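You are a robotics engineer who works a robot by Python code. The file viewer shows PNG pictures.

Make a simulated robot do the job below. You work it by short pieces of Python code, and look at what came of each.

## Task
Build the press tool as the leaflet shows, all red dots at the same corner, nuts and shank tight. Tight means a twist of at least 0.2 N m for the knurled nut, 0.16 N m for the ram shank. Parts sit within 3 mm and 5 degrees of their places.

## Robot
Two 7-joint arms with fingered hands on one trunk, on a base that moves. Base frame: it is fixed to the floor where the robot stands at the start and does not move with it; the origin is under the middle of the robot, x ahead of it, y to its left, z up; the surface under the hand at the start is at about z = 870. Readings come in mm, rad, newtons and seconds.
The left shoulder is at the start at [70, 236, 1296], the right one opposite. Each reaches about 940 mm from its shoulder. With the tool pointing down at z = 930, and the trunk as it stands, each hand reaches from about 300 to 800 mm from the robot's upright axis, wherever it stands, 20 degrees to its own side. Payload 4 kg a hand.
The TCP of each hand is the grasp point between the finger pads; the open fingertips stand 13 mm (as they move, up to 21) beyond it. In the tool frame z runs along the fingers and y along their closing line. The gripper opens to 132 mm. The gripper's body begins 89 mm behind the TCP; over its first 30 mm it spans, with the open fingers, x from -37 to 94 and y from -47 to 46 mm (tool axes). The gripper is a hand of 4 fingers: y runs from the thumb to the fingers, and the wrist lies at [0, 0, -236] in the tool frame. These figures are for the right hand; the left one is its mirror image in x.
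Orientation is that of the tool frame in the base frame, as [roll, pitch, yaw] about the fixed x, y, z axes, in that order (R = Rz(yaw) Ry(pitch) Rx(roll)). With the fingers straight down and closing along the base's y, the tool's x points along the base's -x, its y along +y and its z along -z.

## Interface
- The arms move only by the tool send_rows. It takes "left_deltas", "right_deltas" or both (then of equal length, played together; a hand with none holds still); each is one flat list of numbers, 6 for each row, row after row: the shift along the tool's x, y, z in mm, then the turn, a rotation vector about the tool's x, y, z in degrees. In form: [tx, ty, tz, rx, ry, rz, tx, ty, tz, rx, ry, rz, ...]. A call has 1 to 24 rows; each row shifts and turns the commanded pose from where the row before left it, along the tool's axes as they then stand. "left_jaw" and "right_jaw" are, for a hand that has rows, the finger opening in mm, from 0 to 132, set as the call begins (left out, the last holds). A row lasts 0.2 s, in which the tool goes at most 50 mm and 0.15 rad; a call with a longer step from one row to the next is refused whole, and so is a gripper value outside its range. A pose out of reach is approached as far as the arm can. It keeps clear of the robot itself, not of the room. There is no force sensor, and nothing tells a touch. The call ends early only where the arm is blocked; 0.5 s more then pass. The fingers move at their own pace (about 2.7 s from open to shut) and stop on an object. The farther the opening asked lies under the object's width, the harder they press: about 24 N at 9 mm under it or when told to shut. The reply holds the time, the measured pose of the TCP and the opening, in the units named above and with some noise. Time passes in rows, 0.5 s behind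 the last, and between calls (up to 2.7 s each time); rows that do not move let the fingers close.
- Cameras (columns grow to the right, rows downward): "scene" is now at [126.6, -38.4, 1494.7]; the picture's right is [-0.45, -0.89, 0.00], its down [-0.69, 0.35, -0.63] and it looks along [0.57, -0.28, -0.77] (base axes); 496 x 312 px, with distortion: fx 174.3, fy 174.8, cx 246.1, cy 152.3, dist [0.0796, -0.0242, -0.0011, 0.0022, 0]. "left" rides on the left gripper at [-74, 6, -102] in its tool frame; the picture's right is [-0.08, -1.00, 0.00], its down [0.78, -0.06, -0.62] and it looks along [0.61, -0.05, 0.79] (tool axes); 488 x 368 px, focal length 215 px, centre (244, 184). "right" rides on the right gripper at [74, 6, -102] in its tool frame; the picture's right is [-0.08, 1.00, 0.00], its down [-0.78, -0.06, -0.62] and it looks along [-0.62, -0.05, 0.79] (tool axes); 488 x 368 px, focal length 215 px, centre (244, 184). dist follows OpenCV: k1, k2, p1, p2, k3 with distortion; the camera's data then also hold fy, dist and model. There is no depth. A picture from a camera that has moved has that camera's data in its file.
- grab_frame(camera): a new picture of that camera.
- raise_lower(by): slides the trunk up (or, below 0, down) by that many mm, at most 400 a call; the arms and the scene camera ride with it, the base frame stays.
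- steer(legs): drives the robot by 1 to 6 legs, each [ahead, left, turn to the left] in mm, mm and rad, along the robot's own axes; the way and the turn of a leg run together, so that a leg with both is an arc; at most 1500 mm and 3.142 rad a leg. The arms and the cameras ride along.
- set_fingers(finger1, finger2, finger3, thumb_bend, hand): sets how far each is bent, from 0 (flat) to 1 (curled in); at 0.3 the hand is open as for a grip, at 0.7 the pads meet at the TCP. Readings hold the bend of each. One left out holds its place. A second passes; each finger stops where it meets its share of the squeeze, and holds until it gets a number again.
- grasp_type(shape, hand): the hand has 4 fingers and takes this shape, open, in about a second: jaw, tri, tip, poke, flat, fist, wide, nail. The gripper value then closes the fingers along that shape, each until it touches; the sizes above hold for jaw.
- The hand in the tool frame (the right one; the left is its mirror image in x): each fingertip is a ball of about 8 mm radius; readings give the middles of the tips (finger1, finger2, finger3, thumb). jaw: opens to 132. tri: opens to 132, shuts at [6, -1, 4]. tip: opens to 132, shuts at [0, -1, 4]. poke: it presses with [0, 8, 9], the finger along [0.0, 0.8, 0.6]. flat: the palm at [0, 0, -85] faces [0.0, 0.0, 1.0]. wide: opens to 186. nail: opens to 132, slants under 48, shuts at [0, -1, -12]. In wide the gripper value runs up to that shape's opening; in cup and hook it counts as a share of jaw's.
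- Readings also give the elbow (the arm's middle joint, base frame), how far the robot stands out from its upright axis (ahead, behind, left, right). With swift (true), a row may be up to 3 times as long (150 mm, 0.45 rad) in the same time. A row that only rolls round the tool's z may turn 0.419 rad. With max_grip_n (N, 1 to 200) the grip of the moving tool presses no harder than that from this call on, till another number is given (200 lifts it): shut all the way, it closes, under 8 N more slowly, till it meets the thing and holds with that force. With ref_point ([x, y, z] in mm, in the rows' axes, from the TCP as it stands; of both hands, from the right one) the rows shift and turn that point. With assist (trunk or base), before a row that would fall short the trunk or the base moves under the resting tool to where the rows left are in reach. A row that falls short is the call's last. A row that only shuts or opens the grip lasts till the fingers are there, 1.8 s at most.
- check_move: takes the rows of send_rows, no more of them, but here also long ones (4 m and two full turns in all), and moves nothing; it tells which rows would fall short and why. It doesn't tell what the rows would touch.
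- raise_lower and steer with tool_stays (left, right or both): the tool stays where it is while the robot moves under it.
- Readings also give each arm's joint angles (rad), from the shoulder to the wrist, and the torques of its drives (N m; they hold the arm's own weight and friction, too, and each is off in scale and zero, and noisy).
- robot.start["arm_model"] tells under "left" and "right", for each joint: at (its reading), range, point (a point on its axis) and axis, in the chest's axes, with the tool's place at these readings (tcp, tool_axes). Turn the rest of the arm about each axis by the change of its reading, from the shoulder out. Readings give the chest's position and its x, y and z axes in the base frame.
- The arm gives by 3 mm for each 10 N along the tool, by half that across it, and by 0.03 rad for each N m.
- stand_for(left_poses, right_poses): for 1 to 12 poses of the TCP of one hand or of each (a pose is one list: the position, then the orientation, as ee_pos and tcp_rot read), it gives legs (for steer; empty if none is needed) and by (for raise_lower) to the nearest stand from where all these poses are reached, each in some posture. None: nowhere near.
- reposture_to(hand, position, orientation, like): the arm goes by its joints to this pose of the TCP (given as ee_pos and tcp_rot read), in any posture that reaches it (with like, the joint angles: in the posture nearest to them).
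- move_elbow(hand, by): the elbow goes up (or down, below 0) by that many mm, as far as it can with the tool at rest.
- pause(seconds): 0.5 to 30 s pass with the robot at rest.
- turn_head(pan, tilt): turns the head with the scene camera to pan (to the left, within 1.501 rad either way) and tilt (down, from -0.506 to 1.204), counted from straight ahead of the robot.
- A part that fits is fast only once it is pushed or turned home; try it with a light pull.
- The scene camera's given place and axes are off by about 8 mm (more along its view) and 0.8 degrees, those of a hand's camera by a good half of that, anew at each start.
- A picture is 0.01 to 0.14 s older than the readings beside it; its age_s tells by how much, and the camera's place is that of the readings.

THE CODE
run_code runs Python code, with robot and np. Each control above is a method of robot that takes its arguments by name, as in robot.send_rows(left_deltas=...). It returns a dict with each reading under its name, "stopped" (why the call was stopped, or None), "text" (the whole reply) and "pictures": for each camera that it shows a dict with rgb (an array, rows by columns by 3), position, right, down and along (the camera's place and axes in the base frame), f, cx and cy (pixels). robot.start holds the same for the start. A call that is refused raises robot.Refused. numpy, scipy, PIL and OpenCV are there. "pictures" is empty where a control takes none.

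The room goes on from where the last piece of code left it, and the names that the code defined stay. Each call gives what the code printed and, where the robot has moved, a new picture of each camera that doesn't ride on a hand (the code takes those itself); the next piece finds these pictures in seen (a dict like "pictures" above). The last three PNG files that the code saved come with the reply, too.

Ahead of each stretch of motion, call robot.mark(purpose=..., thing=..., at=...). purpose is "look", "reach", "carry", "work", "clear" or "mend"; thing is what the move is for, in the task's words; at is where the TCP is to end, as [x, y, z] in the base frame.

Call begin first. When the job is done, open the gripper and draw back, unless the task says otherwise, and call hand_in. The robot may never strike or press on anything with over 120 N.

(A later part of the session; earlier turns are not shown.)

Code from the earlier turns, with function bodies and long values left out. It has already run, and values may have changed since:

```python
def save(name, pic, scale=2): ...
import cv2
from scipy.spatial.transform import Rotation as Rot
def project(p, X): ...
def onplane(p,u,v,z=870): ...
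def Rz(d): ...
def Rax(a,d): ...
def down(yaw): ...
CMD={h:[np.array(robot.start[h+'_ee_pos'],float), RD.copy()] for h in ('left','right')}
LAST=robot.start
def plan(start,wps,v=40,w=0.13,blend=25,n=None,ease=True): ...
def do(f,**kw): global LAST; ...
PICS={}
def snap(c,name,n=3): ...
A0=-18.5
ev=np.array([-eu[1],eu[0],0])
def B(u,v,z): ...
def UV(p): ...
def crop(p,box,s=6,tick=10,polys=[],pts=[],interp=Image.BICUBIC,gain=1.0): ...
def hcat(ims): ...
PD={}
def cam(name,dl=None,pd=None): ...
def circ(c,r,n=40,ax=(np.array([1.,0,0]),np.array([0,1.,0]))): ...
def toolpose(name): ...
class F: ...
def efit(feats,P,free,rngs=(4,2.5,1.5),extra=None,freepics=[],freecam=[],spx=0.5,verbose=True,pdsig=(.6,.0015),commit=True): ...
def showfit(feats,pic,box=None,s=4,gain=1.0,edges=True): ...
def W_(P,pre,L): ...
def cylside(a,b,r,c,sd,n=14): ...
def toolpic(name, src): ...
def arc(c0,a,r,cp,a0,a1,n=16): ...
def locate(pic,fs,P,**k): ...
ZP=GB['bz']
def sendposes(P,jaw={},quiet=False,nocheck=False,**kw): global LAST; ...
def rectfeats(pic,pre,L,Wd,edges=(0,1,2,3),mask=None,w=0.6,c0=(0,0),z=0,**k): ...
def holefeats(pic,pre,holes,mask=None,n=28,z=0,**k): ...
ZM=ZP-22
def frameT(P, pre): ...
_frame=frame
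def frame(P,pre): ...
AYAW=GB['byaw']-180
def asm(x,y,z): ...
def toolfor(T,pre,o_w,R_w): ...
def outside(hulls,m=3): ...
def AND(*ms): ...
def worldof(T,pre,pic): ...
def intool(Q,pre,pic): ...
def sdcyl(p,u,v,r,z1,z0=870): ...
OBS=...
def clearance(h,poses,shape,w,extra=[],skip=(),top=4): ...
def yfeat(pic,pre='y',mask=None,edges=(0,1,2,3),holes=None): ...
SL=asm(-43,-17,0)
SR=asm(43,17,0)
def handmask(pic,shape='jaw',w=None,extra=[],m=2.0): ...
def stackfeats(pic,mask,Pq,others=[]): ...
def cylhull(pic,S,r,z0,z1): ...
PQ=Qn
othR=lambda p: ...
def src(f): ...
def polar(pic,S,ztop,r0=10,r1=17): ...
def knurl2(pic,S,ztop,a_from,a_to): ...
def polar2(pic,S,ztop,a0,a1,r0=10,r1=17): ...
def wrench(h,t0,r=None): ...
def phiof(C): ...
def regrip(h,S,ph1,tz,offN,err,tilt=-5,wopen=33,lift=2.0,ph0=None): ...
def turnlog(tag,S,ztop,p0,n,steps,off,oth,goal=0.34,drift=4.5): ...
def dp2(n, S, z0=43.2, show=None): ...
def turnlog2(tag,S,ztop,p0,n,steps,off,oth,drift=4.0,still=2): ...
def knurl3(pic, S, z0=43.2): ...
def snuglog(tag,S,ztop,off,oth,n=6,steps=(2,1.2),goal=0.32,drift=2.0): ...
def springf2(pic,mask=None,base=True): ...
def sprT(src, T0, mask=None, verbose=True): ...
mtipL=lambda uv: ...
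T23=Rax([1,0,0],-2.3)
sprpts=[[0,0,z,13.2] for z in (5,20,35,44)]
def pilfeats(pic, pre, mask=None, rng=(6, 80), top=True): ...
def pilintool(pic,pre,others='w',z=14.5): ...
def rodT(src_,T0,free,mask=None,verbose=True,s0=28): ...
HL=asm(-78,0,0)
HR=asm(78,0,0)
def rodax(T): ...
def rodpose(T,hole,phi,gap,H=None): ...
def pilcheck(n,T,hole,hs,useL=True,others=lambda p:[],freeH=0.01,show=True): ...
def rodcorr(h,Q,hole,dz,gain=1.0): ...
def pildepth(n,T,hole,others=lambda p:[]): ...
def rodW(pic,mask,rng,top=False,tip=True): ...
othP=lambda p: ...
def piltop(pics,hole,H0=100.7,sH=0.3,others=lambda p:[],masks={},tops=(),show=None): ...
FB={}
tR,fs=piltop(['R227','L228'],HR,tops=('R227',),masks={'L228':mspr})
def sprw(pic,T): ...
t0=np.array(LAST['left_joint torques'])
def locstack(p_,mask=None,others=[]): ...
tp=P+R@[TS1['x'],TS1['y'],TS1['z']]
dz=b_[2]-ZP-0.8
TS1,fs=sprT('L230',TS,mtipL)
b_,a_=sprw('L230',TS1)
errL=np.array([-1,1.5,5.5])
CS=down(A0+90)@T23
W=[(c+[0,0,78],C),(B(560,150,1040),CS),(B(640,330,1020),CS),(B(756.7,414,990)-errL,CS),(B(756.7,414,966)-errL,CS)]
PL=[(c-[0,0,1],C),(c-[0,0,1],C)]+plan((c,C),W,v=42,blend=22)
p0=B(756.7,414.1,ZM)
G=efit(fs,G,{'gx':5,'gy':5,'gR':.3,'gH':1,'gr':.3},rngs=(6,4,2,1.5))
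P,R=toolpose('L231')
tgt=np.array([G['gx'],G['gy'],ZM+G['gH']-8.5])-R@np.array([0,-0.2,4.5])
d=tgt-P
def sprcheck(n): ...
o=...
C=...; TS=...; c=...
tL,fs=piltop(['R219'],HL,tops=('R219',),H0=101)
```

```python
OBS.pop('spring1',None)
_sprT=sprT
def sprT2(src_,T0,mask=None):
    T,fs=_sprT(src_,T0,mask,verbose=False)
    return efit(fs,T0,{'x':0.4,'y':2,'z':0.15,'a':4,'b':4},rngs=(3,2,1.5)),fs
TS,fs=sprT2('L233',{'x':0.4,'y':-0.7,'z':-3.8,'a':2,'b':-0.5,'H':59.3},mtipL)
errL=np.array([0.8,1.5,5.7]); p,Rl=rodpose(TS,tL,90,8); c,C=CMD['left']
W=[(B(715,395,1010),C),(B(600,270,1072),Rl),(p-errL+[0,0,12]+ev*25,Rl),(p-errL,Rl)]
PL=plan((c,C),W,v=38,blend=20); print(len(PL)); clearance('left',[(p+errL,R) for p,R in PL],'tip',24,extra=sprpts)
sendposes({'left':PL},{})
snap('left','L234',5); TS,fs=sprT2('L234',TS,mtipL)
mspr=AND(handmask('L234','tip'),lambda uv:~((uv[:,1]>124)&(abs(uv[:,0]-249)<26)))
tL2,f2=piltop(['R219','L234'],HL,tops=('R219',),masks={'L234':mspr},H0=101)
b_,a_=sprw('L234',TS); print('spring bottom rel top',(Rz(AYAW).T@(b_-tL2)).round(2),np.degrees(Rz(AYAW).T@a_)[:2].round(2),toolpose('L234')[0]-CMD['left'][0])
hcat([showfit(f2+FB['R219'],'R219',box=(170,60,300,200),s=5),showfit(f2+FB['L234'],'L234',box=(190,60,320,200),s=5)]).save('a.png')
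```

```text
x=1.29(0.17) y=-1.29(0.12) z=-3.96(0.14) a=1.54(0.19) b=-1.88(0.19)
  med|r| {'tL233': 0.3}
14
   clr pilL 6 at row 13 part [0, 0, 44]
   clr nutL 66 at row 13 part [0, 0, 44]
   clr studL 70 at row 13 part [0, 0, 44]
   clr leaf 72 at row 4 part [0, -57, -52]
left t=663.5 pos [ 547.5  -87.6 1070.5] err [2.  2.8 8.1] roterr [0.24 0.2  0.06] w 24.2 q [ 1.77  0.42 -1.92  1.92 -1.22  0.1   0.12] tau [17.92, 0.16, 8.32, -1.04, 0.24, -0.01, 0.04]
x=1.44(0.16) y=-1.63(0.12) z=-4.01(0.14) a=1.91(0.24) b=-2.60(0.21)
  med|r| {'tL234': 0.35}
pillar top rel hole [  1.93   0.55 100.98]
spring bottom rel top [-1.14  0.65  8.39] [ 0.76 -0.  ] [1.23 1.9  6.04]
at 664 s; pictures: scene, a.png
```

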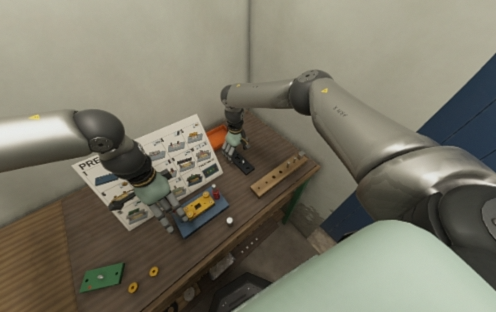

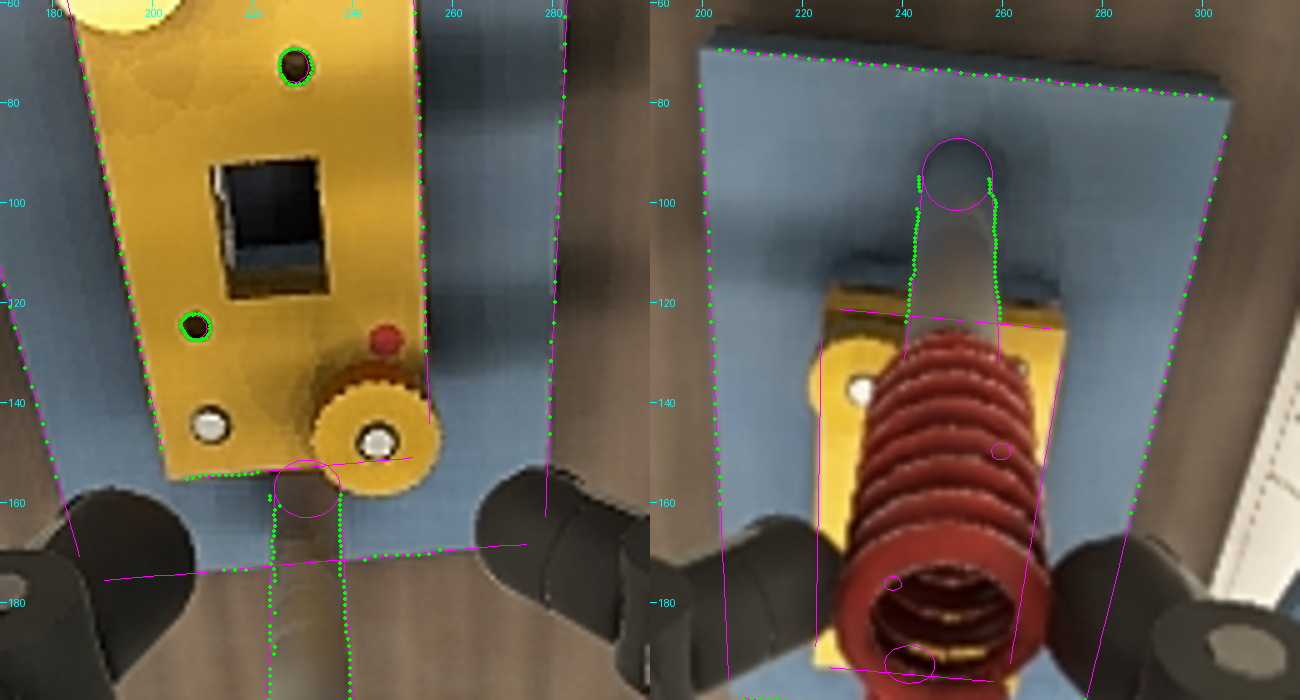

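```python
c,C=CMD['left']; d=(tL2-b_)*[0.7,0.7,0]; t0=np.array(LAST['left_joint torques'])
sendposes({'left':[(c+d*k-[0,0,z],C) for k,z in ((0.7,2),(1,5),(1,8),(1,11),(1,15),(1,19),(1,23))]},{},quiet=True); w_=wrench('left',t0); print(w_)
snap('left','L235'); TS1,fs=sprT('L235',TS,mtipL); print(TS1)
a0=PICS['L234']['rgb'][150:205,225:270].astype(float); a1=PICS['L235']['rgb'][150:205,225:270].astype(float)
sh=cv2.phaseCorrelate(a0[...,0]-a0[...,1],a1[...,0]-a1[...,1])[0]; print('shift px',sh)
showfit(fs,'tL235',box=(205,70,290,210),s=5,gain=1.3).save('a.png')
if abs(sh[1])<1.0 and w_[2]>-3:
    locstack('L235'); b_,a_=sprw('L235',TS); P,R=toolpose('L235'); tp=P+R@[TS['x'],TS['y'],TS['z']]; print(Rz(AYAW).T@(b_-HL),Rz(AYAW).T@(tp-HL))
    c,C=CMD['left']; d=((HL+tL2)/2-tp)*[1,1,0]; dz=b_[2]-ZP-0.8
    robot.mark(purpose='carry',thing='red spring down the left pillar',at=[float(x) for x in P+d-[0,0,dz]])
    sendposes({'left':plan((c,C),[(c+d-[0,0,25],C),(c+d-[0,0,dz],C)],v=13,blend=5)},{}); print(wrench('left',t0))
    snap('left','L236'); save('b.png',PICS['L236'])
```

```text
[-0.7   2.    2.96]
x=2.67(0.57) y=-3.29(0.18) z=-3.36(0.57) a=-1.04(0.33) b=-7.27(0.47)
  med|r| {'tL235': 0.45}
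{'x': np.float64(2.669054510939485), 'y': np.float64(-3.28986852752646), 'z': np.float64(-3.356067840057901), 'a': np.float64(-1.0401446302114772), 'b': np.float64(-7.266530140784456), 'H': 59.3}
shift px (-0.29928973370249423, -0.09898516396422252)
[ 1.58  0.61 85.55] [  2.4    0.63 144.84]
left t=667.6 pos [551.5 -76.4 962.1] err [ 6.5 13.2  7.5] roterr [ 1.   -0.05  0.35] w 0.7 q [ 1.57  0.38 -2.05  1.79 -1.09 -0.07  0.02] tau [16.7, -7.69, 15.34, 1.77, 7.23, 0.09, 0.05]
[ -9.95 -18.15  -4.57]
at 668 s; pictures: scene, a.png, b.png
```

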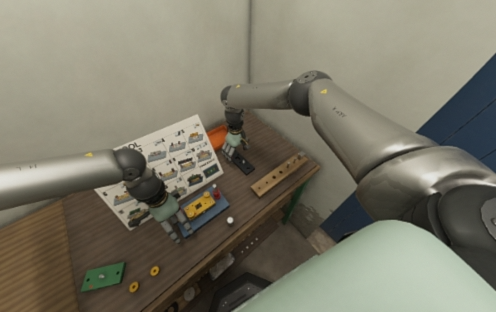

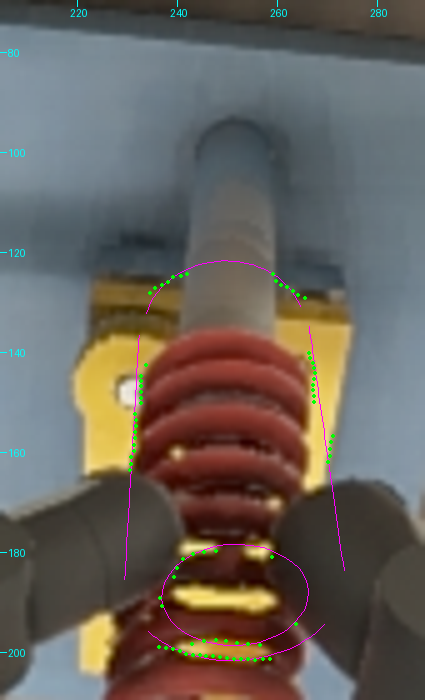

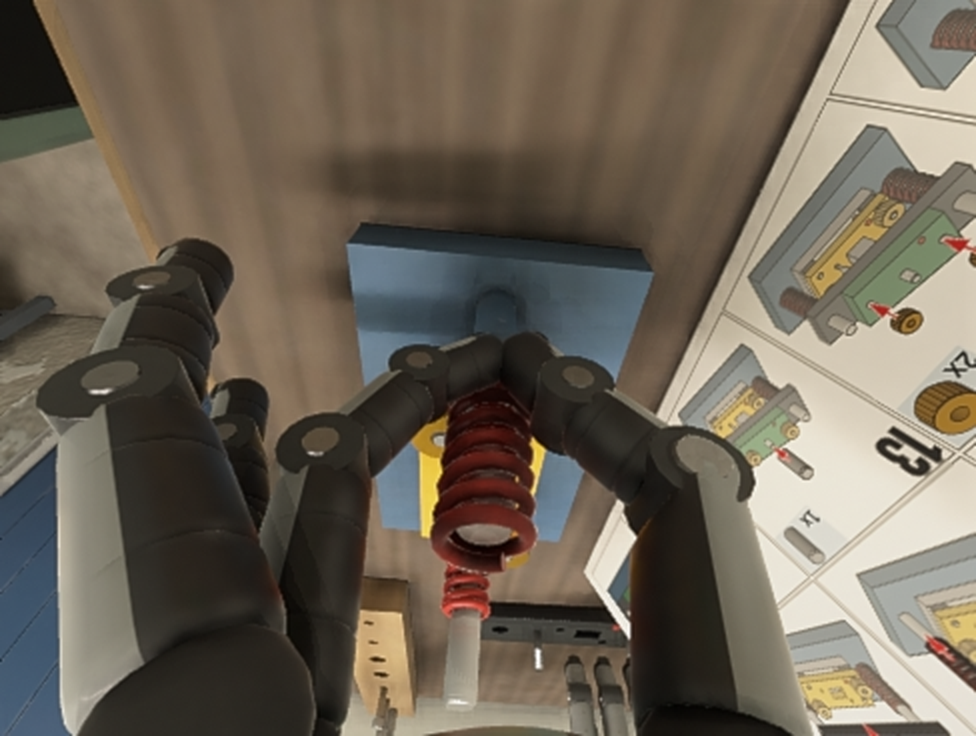

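```python
c,C=CMD['left']
robot.mark(purpose='mend',thing='red spring on the left pillar',at=[float(x) for x in c+errL])
sendposes({'left':[(c+ev*6,C),(c+ev*9,C),(c+ev*7,C),(c+ev*3,C),(c,C)]},{'left':44},max_grip_n=200)
snap('left','L237'); save('a.png',PICS['L237']); fb=locstack('L237'); print(PD['L237'][:3],np.degrees(PD['L237'][3:]),PD['L234'][:3],np.degrees(PD['L234'][3:]))
```

```text
left t=669.1 pos [545.4 -87.3 960.1] err [0.4 2.3 5.5] roterr [0.26 0.26 0.  ] w 44.2 q [ 1.57  0.36 -2.04  1.78 -1.08 -0.07  0.02] tau [18.23, 0.78, 7.86, 0.41, 0.2, -0.01, 0.06]
[-1.79  0.33  0.28] [0.11 0.08 0.13] [-0.68  0.6   1.23] [0.01 0.05 0.11]
at 669 s; pictures: scene, a.png
```

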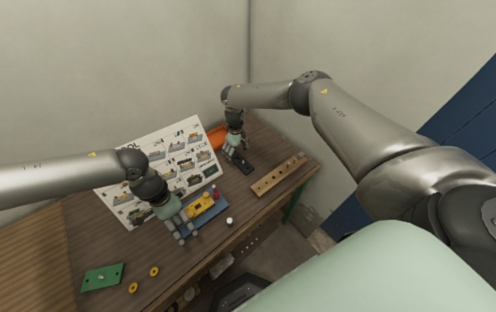

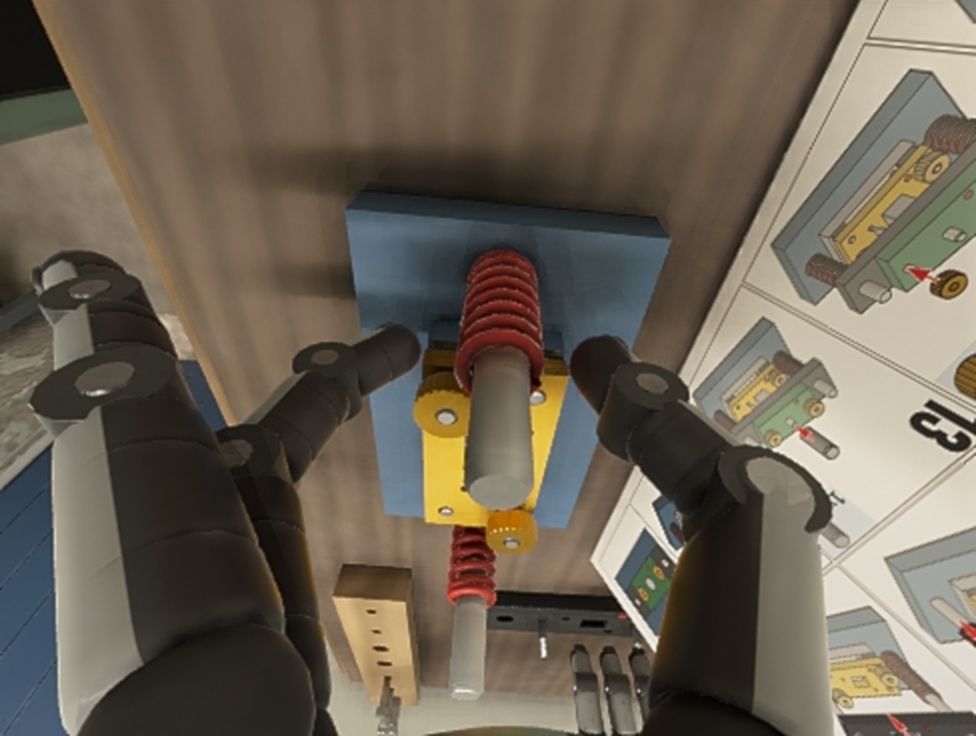

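```python
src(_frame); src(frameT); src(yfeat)
pic='R228'; c=cam(pic); ZH=ZM+14
pts={'holeA':(224,5),'stud1':(228.5,74),'p1':(244,106),'p2':(219,161),'dot':(262.5,164.7),'stud2':(240,181),'holeB':(243,208),'c1':(217.5,222),'c2':(271,219.5),'r1':(223,127.5),'r2':(248,126.5),'r3':(227,155),'r4':(249.3,154)}
o0=B(662,-262,ZH); Rh=Rz(A0+2.6+180)
for k,(u,v) in pts.items(): print(k,(Rh.T@(onplane(c,u,v,ZH)-o0)).round(1))
crop(PICS[pic],(170,0,300,230),4,gain=1.5).save('a.png')
```

```text
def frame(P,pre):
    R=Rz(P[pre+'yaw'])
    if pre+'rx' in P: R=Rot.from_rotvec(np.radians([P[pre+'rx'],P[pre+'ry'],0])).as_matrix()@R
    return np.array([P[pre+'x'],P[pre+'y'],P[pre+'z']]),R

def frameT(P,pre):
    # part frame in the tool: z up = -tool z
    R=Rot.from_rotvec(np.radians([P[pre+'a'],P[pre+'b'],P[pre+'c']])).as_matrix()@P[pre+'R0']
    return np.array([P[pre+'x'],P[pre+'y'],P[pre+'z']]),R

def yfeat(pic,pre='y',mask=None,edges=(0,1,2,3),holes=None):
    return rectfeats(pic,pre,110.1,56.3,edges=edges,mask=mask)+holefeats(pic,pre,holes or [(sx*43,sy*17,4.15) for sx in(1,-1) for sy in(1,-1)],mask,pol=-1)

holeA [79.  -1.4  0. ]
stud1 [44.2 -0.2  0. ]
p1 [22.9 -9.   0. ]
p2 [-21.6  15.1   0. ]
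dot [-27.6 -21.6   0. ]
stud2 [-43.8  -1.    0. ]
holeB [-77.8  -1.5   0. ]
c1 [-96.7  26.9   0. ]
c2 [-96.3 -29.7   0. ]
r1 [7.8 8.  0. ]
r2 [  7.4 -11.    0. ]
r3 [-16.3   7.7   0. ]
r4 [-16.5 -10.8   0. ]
at 669 s; pictures: a.png
```

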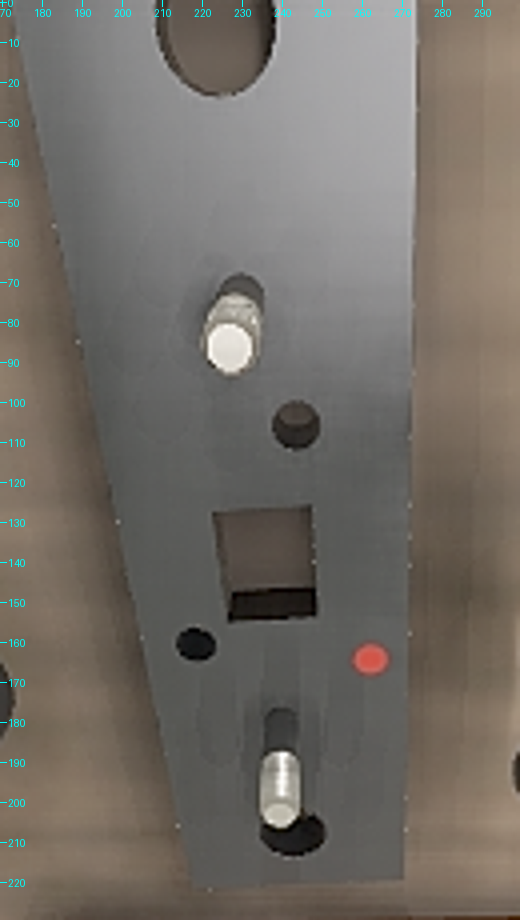

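```python
oh=o0+Rh@[0.5,-1.4,0]
HP={'hx':oh[0],'hy':oh[1],'hz':ZH,'hyaw':A0+182.6,'hL':194,'hW':56.5,'hpr':8.3,'hpx':78,'h1x':22,'h1y':-7.4,'h2x':-22,'h2y':17,'hr':4.0,'hrx':-5,'hry':0,'hrL':24.3,'hrW':18.8,'hsx':44,'hsH':29,'hsr':3.9}
def hfeat(pic,mask=None,edges=(0,1,2,3),big=(1,-1),small=True,studs=()):
    fs=rectfeats(pic,'h','hL','hW',edges=edges,mask=mask,minc=3,chan=[1,0,-1.])
    for s_ in big: fs.append(F(pic,lambda P,c,s_=s_:W_(P,'h',circ((s_*P['hpx'],0,0),P['hpr'],40)),mask,minc=3))
    if small:
        fs+=holefeats(pic,'h',[('h1x','h1y','hr'),('h2x','h2y','hr')],mask,minc=3)
        fs+=rectfeats(pic,'h','hrL','hrW',mask=mask,c0=('hrx','hry'),minc=3,w=0.8)
    for s_ in studs:
        fs.append(F(pic,lambda P,c,s_=s_:W_(P,'h',circ((s_*P['hsx'],0,P['hsH']),2.95,24)),mask,minc=5))
        fs+=[F(pic,lambda P,c,s_=s_,sd=sd:cylside(W_(P,'h',(s_*P['hsx'],0,10)),W_(P,'h',(s_*P['hsx'],0,P['hsH']-2)),P['hsr'],c,sd,10),mask,w=.5) for sd in (1,-1)]
    return fs
studh=lambda pic,P:[cv2.convexHull(project(cam(pic),W_(P,'h',np.vstack([circ((s_*44,0,z),4,12) for z in (0,30)]))).astype(np.float32)) for s_ in (1,-1)]
m=AND(handmask(pic,'jaw'),outside(studh(pic,HP),2))
fs=hfeat(pic,m,edges=(0,2,3))
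HP=efit(fs,HP,{'hx':3,'hy':3,'hz':0.3,'hyaw':2,'hL':3,'hW':1,'hpr':.5,'hpx':0.1,'h1x':.5,'h1y':.5,'h2x':.5,'h2y':.5,'hr':.5,'hrx':1,'hry':1,'hrL':1,'hrW':1},rngs=(4,2.5,1.5))
f2=hfeat(pic,None,edges=(),big=(),small=False,studs=(1,-1)); HP=efit(f2,HP,{'hsx':1,'hsH':3,'hsr':.3})
showfit(fs+f2,pic,box=(170,0,300,230),s=4,gain=1.5).save('a.png')
P,R=toolpose(pic); o,Rr=frame(HP,'h'); print(UV(o),HP['hyaw']-A0-180,R.T@(o-P),np.degrees(Rot.from_matrix(R.T@Rr@np.diag([1,-1,-1])).as_rotvec()))
```

```text
hx=544.17(0.17) hy=-456.78(0.09) hz=895.37(0.24) hyaw=164.33(0.07) hL=192.28(0.91) hW=56.29(0.20) hpr=8.29(0.12) hpx=77.93(0.09) h1x=21.61(0.21) h1y=-7.27(0.12) h2x=-21.51(0.22) h2y=16.91(0.17) hr=4.25(0.06) hrx=-5.06(0.23) hry=0.57(0.12) hrL=23.97(0.26) hrW=18.90(0.21)
  med|r| {'R228': 0.26}
hsx=44.82(0.12) hsH=27.23(0.33) hsr=3.70(0.26)
  med|r| {'R228': 0.88}
[ 660.99 -260.5   895.37] 2.834888266161954 [ 1.47 -1.1  49.63] [ 5.02 -1.21  0.16]
at 669 s; pictures: a.png
```

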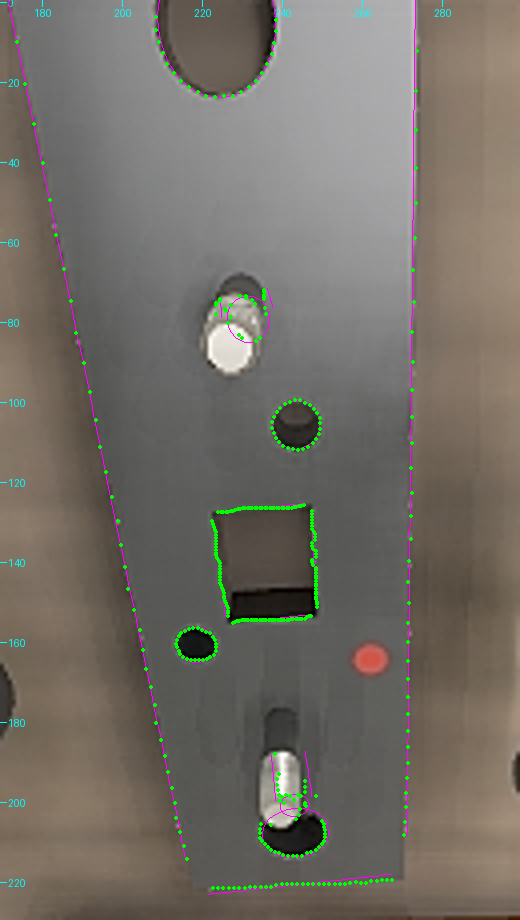

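```python
HP={'hx':oh[0],'hy':oh[1],'hz':ZH,'hyaw':A0+182.6,'hL':194,'hW':56.5,'hpr':8.3,'hpx':78,'h1x':22,'h1y':-7.4,'h2x':-22,'h2y':17,'hr':4.0,'hqx':-5,'hqy':0,'hqL':24.3,'hqW':18.8,'hsx':44,'hsH':29,'hsr':3.9}
def hfeat(pic,mask=None,edges=(0,1,2,3),big=(1,-1),small=True,studs=()):
    fs=rectfeats(pic,'h','hL','hW',edges=edges,mask=mask,minc=3,chan=[1,0,-1.])
    for s_ in big: fs.append(F(pic,lambda P,c,s_=s_:W_(P,'h',circ((s_*P['hpx'],0,0),P['hpr'],40)),mask,minc=3))
    if small:
        fs+=holefeats(pic,'h',[('h1x','h1y','hr'),('h2x','h2y','hr')],mask,minc=3)
        fs+=rectfeats(pic,'h','hqL','hqW',mask=mask,c0=('hqx','hqy'),minc=3,w=0.8)
    for s_ in studs:
        fs.append(F(pic,lambda P,c,s_=s_:W_(P,'h',circ((s_*P['hsx'],0,P['hsH']),2.95,24)),mask,minc=5))
        fs+=[F(pic,lambda P,c,s_=s_,sd=sd:cylside(W_(P,'h',(s_*P['hsx'],0,10)),W_(P,'h',(s_*P['hsx'],0,P['hsH']-2)),P['hsr'],c,sd,10),mask,w=.5) for sd in (1,-1)]
    return fs
m=AND(handmask(pic,'jaw'),outside(studh(pic,HP),2))
fs=hfeat(pic,m,edges=(0,2,3))
HP=efit(fs,HP,{'hx':3,'hy':3,'hz':0.3,'hyaw':2,'hL':3,'hW':1,'hpr':.5,'hpx':0.1,'h1x':.5,'h1y':.5,'h2x':.5,'h2y':.5,'hr':.5,'hqx':1,'hqy':1,'hqL':1,'hqW':1},rngs=(4,2.5,1.5))
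f2=hfeat(pic,None,edges=(),big=(),small=False,studs=(1,-1)); HP=efit(f2,HP,{'hsx':1,'hsH':3,'hsr':.3})
showfit(fs+f2,pic,box=(170,0,300,230),s=4,gain=1.5).save('a.png')
P,R=toolpose(pic); o,Rr=frame(HP,'h'); print(UV(o),HP['hyaw']-A0-180,R.T@(o-P),np.degrees(Rot.from_matrix(R.T@Rr@np.diag([1,-1,-1])).as_rotvec()))
```

```text
hx=544.14(0.14) hy=-457.14(0.08) hz=895.86(0.21) hyaw=164.14(0.06) hL=194.24(0.64) hW=56.29(0.18) hpr=8.32(0.09) hpx=78.02(0.09) h1x=22.12(0.16) h1y=-7.54(0.12) h2x=-22.14(0.21) h2y=16.65(0.16) hr=4.25(0.06) hqx=-4.99(0.18) hqy=0.06(0.12) hqL=24.16(0.22) hqW=18.91(0.20)
  med|r| {'R228': 0.14}
hsx=43.06(0.07) hsH=31.44(0.18) hsr=3.92(0.14)
  med|r| {'R228': 0.15}
[ 661.08 -260.86  895.86] 2.6406980866359504 [ 1.4  -1.45 49.14] [-0.01 -0.4   0.34]
at 669 s; pictures: a.png
```

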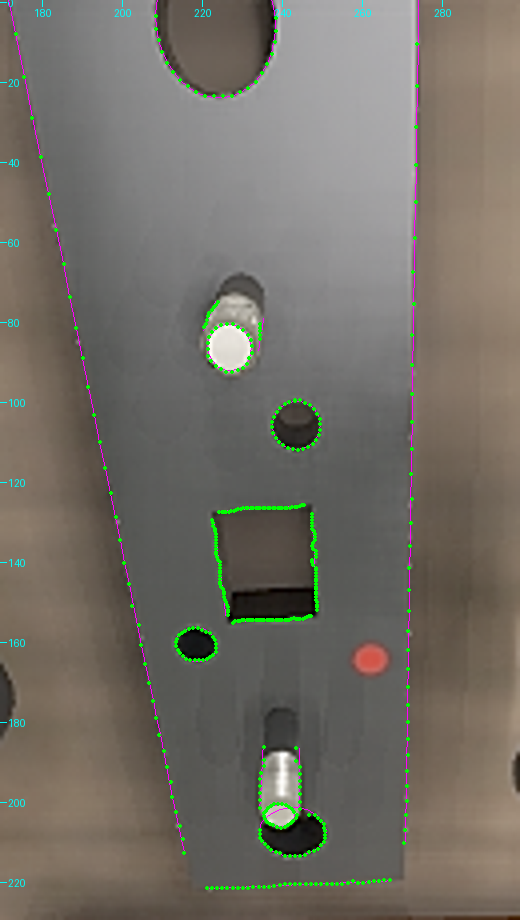

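```python
OBS['sprL']=lambda p:sdcyl(p,547,90,13.2,964); OBS['sprR']=lambda p:sdcyl(p,547,-66,13.2,964)
c,C=CMD['right']; P,R=toolpose('R228'); o,Rr=frame(HP,'h')
Rt=Rr@np.diag([1,-1,-1.])@Rax([1,0,0],-0.8); dR=Rt@R.T
tgt=o-Rt@np.array([0,-0.3,0]); tgt[2]=ZM+14.4+1.0; d=tgt-P; print(d,np.degrees(Rot.from_matrix(dR).as_rotvec()))
PR=plan((c,C),[(c+d*[1,1,0.5],dR@C),(c+d,dR@C)],v=10,blend=4)
cl,Cl=CMD['left']; CO=down(A0+90)
PL1=plan((cl,Cl),[(cl+[0,0,72],Cl)],v=22)
robot.mark(purpose='reach',thing='black punch holder',at=[float(x) for x in tgt])
sendposes({'left':PL1+[PL1[-1]]*0,'right':PR[:len(PL1)]},{'right':68},quiet=True)
snap('left','L238',5)
PL2=plan(CMD['left'],[(B(548,200,1033),CO)],v=30)
sendposes({'left':PL2,'right':PR[len(PL1):] or [PR[-1]]},{})
snap('left','L239',5); snap('right','R239',5)
m=AND(handmask('R239','jaw'),outside(studh('R239',HP),2)); fs=hfeat('R239',m,edges=(0,2,3),studs=(1,-1)); locate('R239',fs,HP,rngs=(4,2.5,1.5))
P,R=toolpose('R239'); print(R.T@(o-P),P[2]-ZM,np.degrees(Rot.from_matrix(R.T@Rr@np.diag([1,-1,-1])).as_rotvec()),LAST['right_fingertips'])
showfit(fs,'R239',box=(130,0,360,300),s=3,gain=1.5).save('a.png'); save('b.png',PICS['L238']); save('c.png',PICS['L239'])
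```

```text
[ -1.99  -0.65 -47.84] [ 0.67 -0.6  -0.34]
left t=673.0 pos [ 583.6   19.8 1040. ] err [0.5 4.  7. ] roterr [-0.3   0.2   0.04] w 44.3 q [ 1.78  0.69 -2.05  2.09 -1.19 -0.03 -0.02] tau [16.48, -1.22, 7.92, -0.12, 0.12, -0.02, 0.12]
right t=673.0 pos [ 544.5 -458.3  897.3] err [ 0.8 -0.6 -0.4] roterr [-0.04  0.18  0.22] w 67.8 q [ 1.38  0.36 -1.99  0.87 -1.07  0.17  0.35] tau [20.38, 0.95, 8.06, -0.88, 0.04, -0.08, 0.01]

  R239 [-1.82  0.34 -0.52] [-0.06 -0.08  0.03]
  med|r| {'R239': 0.14}
[-0.69  0.07  0.98] 15.0850848444951 [ 0.67  0.17 -0.19] [[22.6, 43.3, 5.1], [-0.3, 42.0, 4.6], [-23.0, 41.8, 4.8], [-0.1, -44.1, 3.7]]
at 673 s; pictures: scene, a.png, b.png, c.png
```

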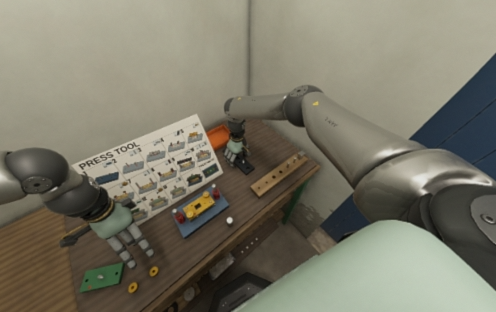

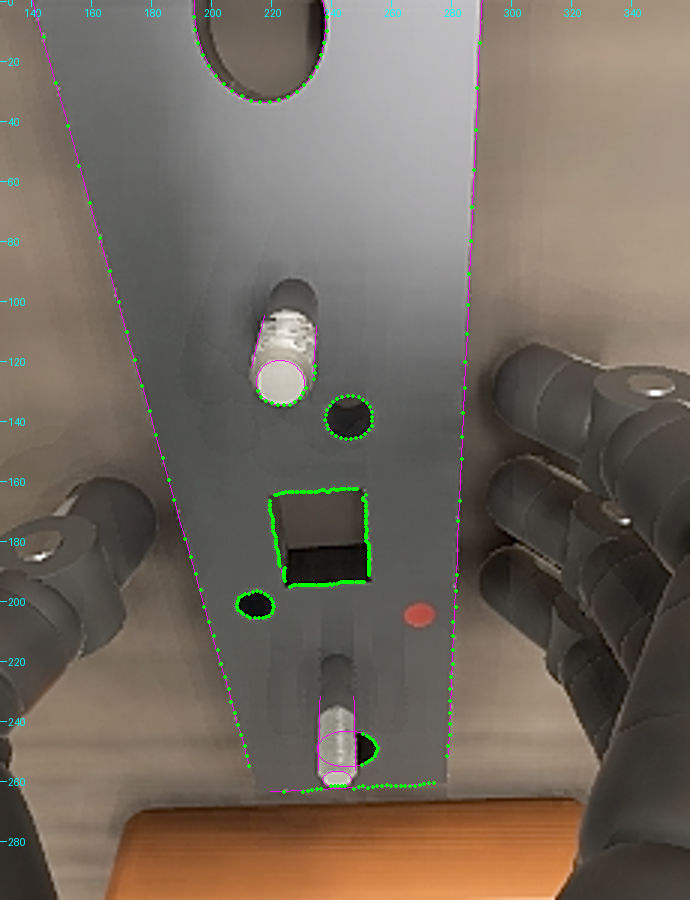

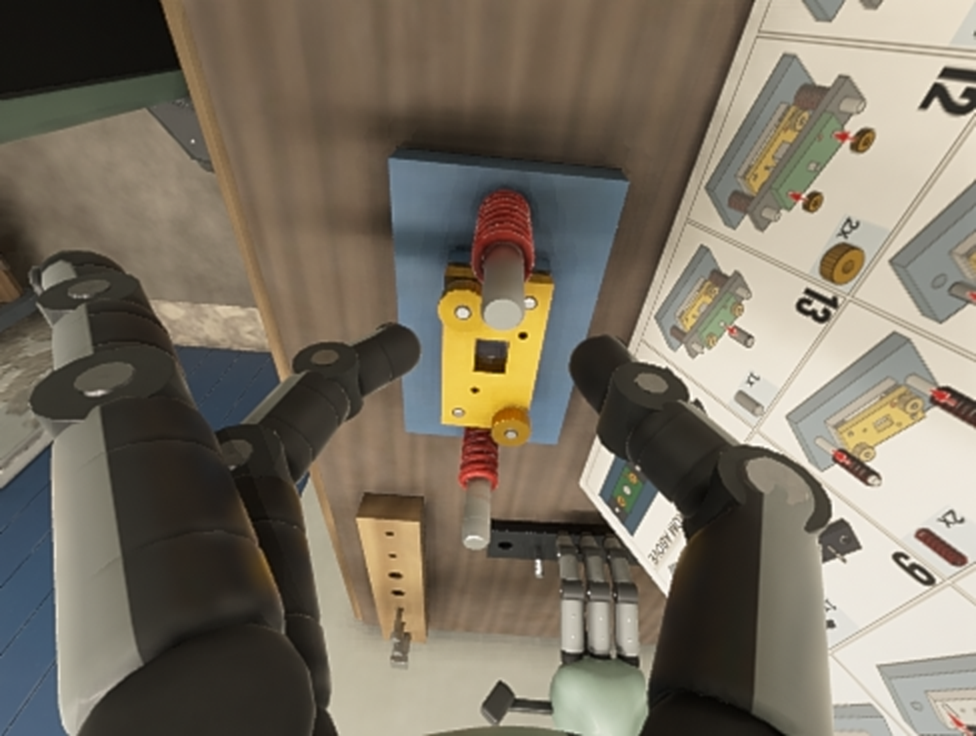

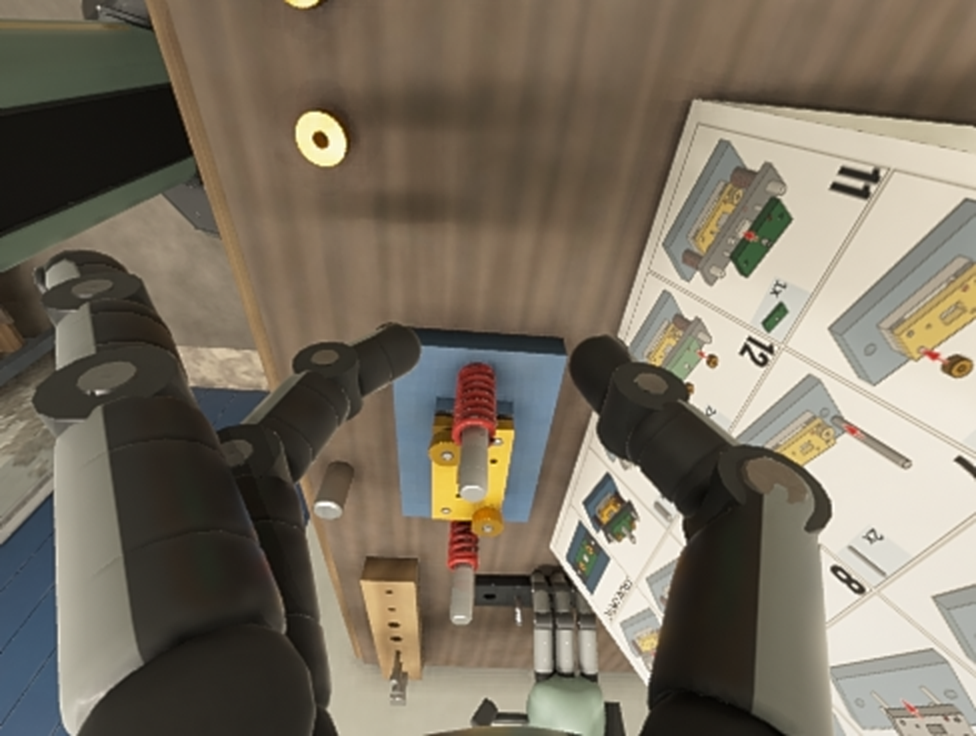

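```python
def pil2(pre,pic,mask,top=True,rng=(63,96)):
    tp=lambda P:np.array([P[pre+'x'],P[pre+'y'],ZP]); hd=lambda P:np.array([P[pre+'X'],P[pre+'Y'],ZP+P['H']])
    ax=lambda P:(hd(P)-tp(P))/np.linalg.norm(hd(P)-tp(P))
    fs=[F(pic,lambda P,c,sd=sd:cylside(tp(P)+ax(P)*rng[0],tp(P)+ax(P)*rng[1],8.0,c,sd,20),mask,minc=3,w=.6) for sd in (1,-1)]
    if top: fs.append(F(pic,lambda P,c:arc(hd(P),ax(P),6.36,c,-180,180,40),mask,minc=4))
    return fs
PT={**PQ,'H':100.8,'lx':HL[0],'ly':HL[1],'lX':HL[0],'lY':HL[1],'rx_':0,'mx':HR[0],'my':HR[1],'mX':HR[0],'mY':HR[1]}
fs=[]; pics=['L237','L238','L239']
for p_ in pics:
    hm=handmask(p_,'tip'); fb=locstack(p_); fs+=fb+pil2('l',p_,hm)+pil2('m',p_,hm)
PT=efit(fs,PT,{'lX':2,'lY':2,'mX':2,'mY':2,'H':1},freepics=pics,pdsig=(2,.004),rngs=(5,3,1.5))
tL=np.array([PT['lX'],PT['lY'],ZP+PT['H']]); tR=np.array([PT['mX'],PT['mY'],ZP+PT['H']]); print(Rz(AYAW).T@(tL-HL),Rz(AYAW).T@(tR-HR),np.linalg.norm(tL-tR))
hcat([showfit(fs,'L237',box=(205,160,285,360),s=4,gain=1.3),showfit(fs,'L238',box=(205,100,285,300),s=4,gain=1.3),showfit(fs,'L239',box=(195,160,275,360),s=4,gain=1.3)]).save('a.png')
crop(PICS['L237'],(225,215,275,260),12,gain=1.3).save('b.png')
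```

```text
lX=548.23(0.22) lY=-87.34(0.31) mX=499.42(0.32) mY=-233.14(0.69) H=100.37(0.31)
  L237 [-1.72  0.2   0.5 ] [0.18 0.12 0.16]
  L238 [-0.66  1.02  0.36] [0.03 0.19 0.17]
  L239 [ 0.08 -0.53  0.75] [ 0.11  0.12 -0.01]
  med|r| {'L237': 0.15, 'L238': 0.17, 'L239': 0.21}
[ -1.34   0.44 100.37] [ -3.58   0.38 100.37] 153.75624823160987
at 673 s; pictures: a.png, b.png
```

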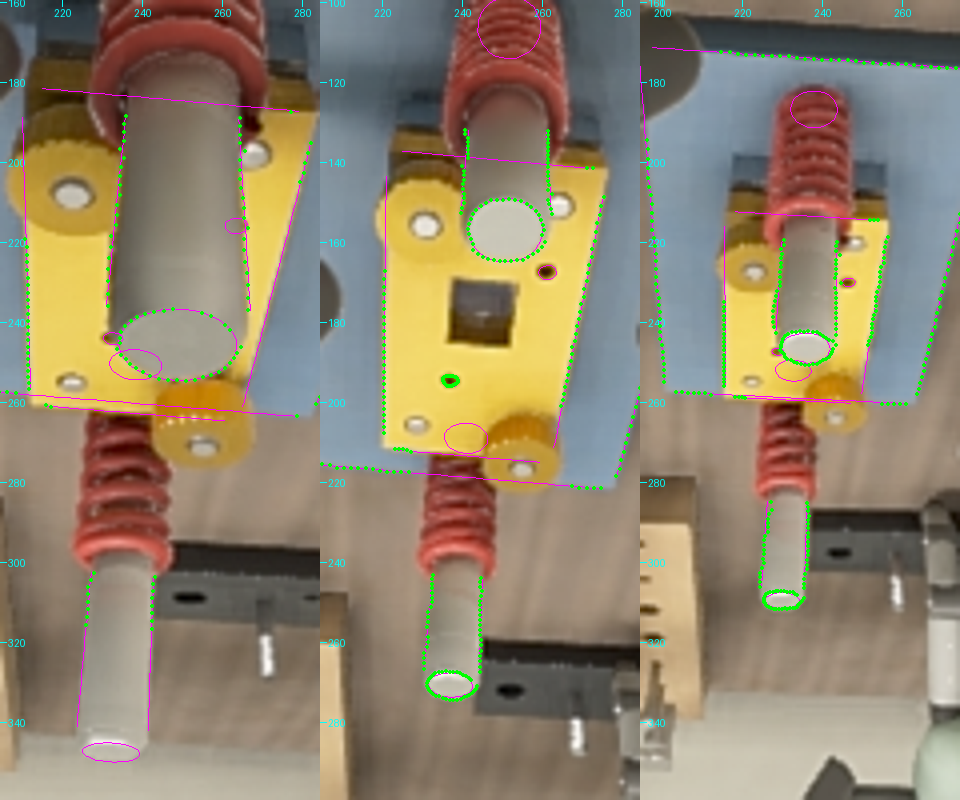

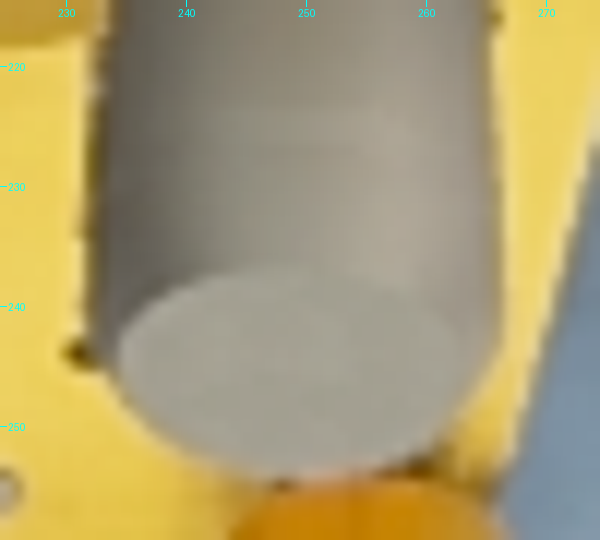

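```python
c,C=CMD['right']
p1=c+C@[5.3,0.2,0]-[0,0,0.9]
sendposes({'right':[((c+p1)/2,C),(p1,C)]},{},quiet=True)
robot.mark(purpose='carry',thing='black punch holder',at=[float(x) for x in asm(0,0,120)])
sendposes({'right':[(p1,C)]*5},{'right':0},max_grip_n=200); print(LAST['right_fingertips']); t0=np.array(LAST['right_joint torques'])
sendposes({'right':[(p1+[0,0,z],C) for z in (1.5,4,8,13,17)]},{}); print(LAST['right_fingertips'],wrench('right',t0))
snap('right','R240',5)
def holdT(n,T,free=None,verbose=True):
    t=toolpic('t'+n,n); m=AND(handmask(n,'jaw',m=1.0),outside(studh(t,T),2))
    fs=hfeat(t,m,edges=(0,2,3))+hfeat(t,None,edges=(),big=(),small=False,studs=(1,-1))
    return efit(fs,T,{'h'+k:3 for k in 'xyzabc'},rngs=(5,3,1.5),verbose=verbose),fs
TH=intool(HP,'h','R239'); TH['hx']-=5.3; TH['hz']-=0.9; TH.pop('hyaw')
TH,fs=holdT('R240',TH); showfit(fs,'tR240',box=(130,0,360,300),s=3,gain=1.5).save('a.png')
P,R=toolpose('R240'); o,Rr=frame(worldof(TH,'h','R240'),'h'); print(o[2]-ZM,np.degrees(Rr[:,2])[:2])
```

```text
right t=675.4 pos [ 540.2 -456.5  895.6] err [ 1.6 -0.5 -1.1] roterr [-0.04  0.18  0.22] w 51.2 q [ 1.38  0.39 -1.98  0.91 -1.07  0.15  0.36] tau [19.39, 1.07, 7.34, -1.33, -0.03, -0.13, 0.0]
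[[23.2, 33.3, 4.6], [0.1, 32.7, 5.2], [-23.4, 32.9, 4.6], [0.6, -35.3, 3.6]]
right t=676.8 pos [ 538.1 -457.4  913.4] err [-0.5 -1.4 -0.3] roterr [0.01 0.34 0.28] w 50.4 q [ 1.41  0.41 -1.96  0.96 -1.1   0.14  0.37] tau [24.43, 0.01, 11.37, -1.77, 0.13, 0.04, -0.02]
[[23.2, 33.3, 4.6], [0.1, 32.7, 5.2], [-23.4, 32.9, 4.6], [0.6, -35.3, 3.6]] [1.79 1.38 9.06]
hx=-6.33(0.06) hy=-0.24(0.04) hz=0.96(0.09) ha=0.41(0.10) hb=1.86(0.06) hc=0.10(0.04)
  med|r| {'tR240': 0.15}
30.505035933495492 [ 2.02 -0.32]
at 677 s; pictures: scene, a.png
```

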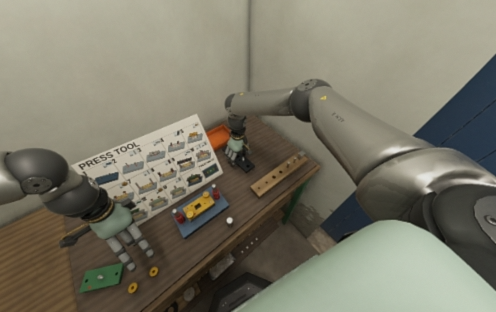

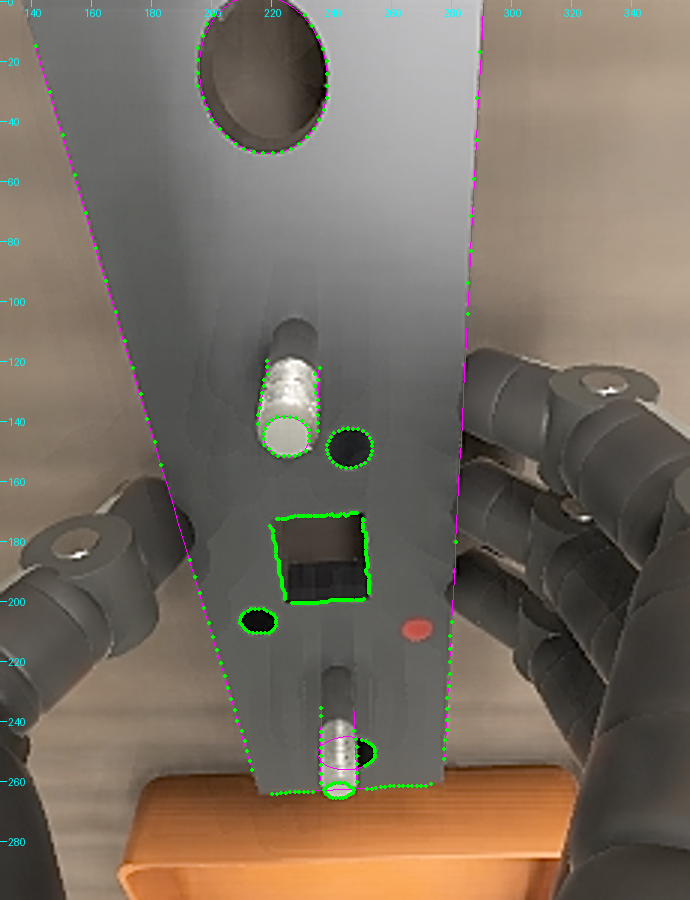

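```python
do(robot.pause,seconds=1.5); snap('right','R241',5); TH1,fs=holdT('R241',TH); print(LAST['right_fingertips'])
```

```text
hx=-6.34(0.06) hy=-0.25(0.04) hz=1.00(0.09) ha=0.44(0.10) hb=1.87(0.06) hc=0.10(0.04)
  med|r| {'tR241': 0.16}
[[23.2, 33.3, 4.6], [0.1, 32.7, 5.2], [-23.4, 32.9, 4.6], [0.6, -35.3, 3.6]]
at 678 s; pictures: scene
```

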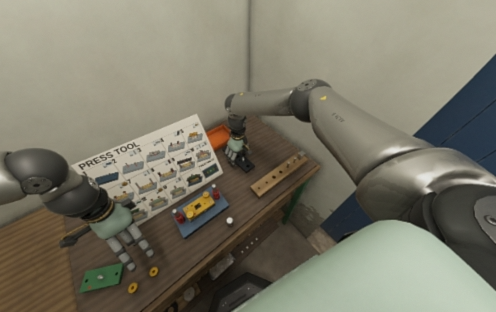

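```python
OBS.pop('holder',None); TH=TH1
oT,RT=frame(TH,'h')
hpts=[list(oT+RT@[x,y,-7])+[8] for x in np.linspace(-90,90,13) for y in (-21,0,21)]
errR=np.array([-1,-1,-1.0])
def hp(u,v,zb,phi): 
    p,R=toolfor(TH,'h',B(u,v,zb+14),Rz(A0+phi+180)); return (p-errR,R)
cen=UV(asm(-2,0.4,0))
W=[hp(645,-262,935,4),hp(570,-235,1005,35),hp(548,-130,1024,78),hp(cen[0],cen[1]-10,1022,90.02),hp(cen[0],cen[1],ZP+100.5+8,90.02)]
PR=plan(CMD['right'],W,v=24,w=0.1,blend=30); print(len(PR))
PR=[(CMD['right'][0]*0.7+PR[0][0]*0.3,CMD['right'][1])]+PR
clearance('right',[(p+errR,R) for p,R in PR],'jaw',52,extra=hpts,top=6)
print(np.degrees(np.arctan2(*(frame(worldof(TH,'h','R241'),'h')[1][:2,0][::-1]))),AYAW,(A0+90+180)%360-360)
```

```text
22
   clr pilL 6 at row 22 part [-81, 0, 11]
   clr pilR 6 at row 22 part [69, 0, 5]
   clr leaf 27 at row 0 part [-23, 66, -45]
   clr sprL 47 at row 22 part [-81, 0, 11]
   clr sprR 47 at row 22 part [69, 0, 5]
   clr rack 53 at row 3 part [84, 20, 5]
164.1132184751096 -108.48280651760044 -108.5
at 678 s; pictures: none, as the robot has not moved
```

```python
sendposes({'right':PR},{})
snap('right','R242',5); snap('left','L242',5); save('b.png',PICS['R242']); crop(PICS['L242'],(170,160,300,320),5,gain=1.3).save('c.png')
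TH,fs=holdT('R242',TH)
```

```text
right t=683.4 pos [ 521.7 -167.5 1028.8] err [-0.7 -1.9  0.8] roterr [-0.09  0.04  0.2 ] w 50.2 q [ 1.67  0.19 -1.94  1.69 -1.18  0.08 -0.28] tau [19.42, 0.81, 15.28, -0.39, 0.28, 0.09, -0.05]
hx=-6.54(0.06) hy=-0.32(0.04) hz=1.64(0.09) ha=0.53(0.12) hb=2.87(0.06) hc=0.13(0.04)
  med|r| {'tR242': 0.15}
at 683 s; pictures: scene, b.png, c.png
```

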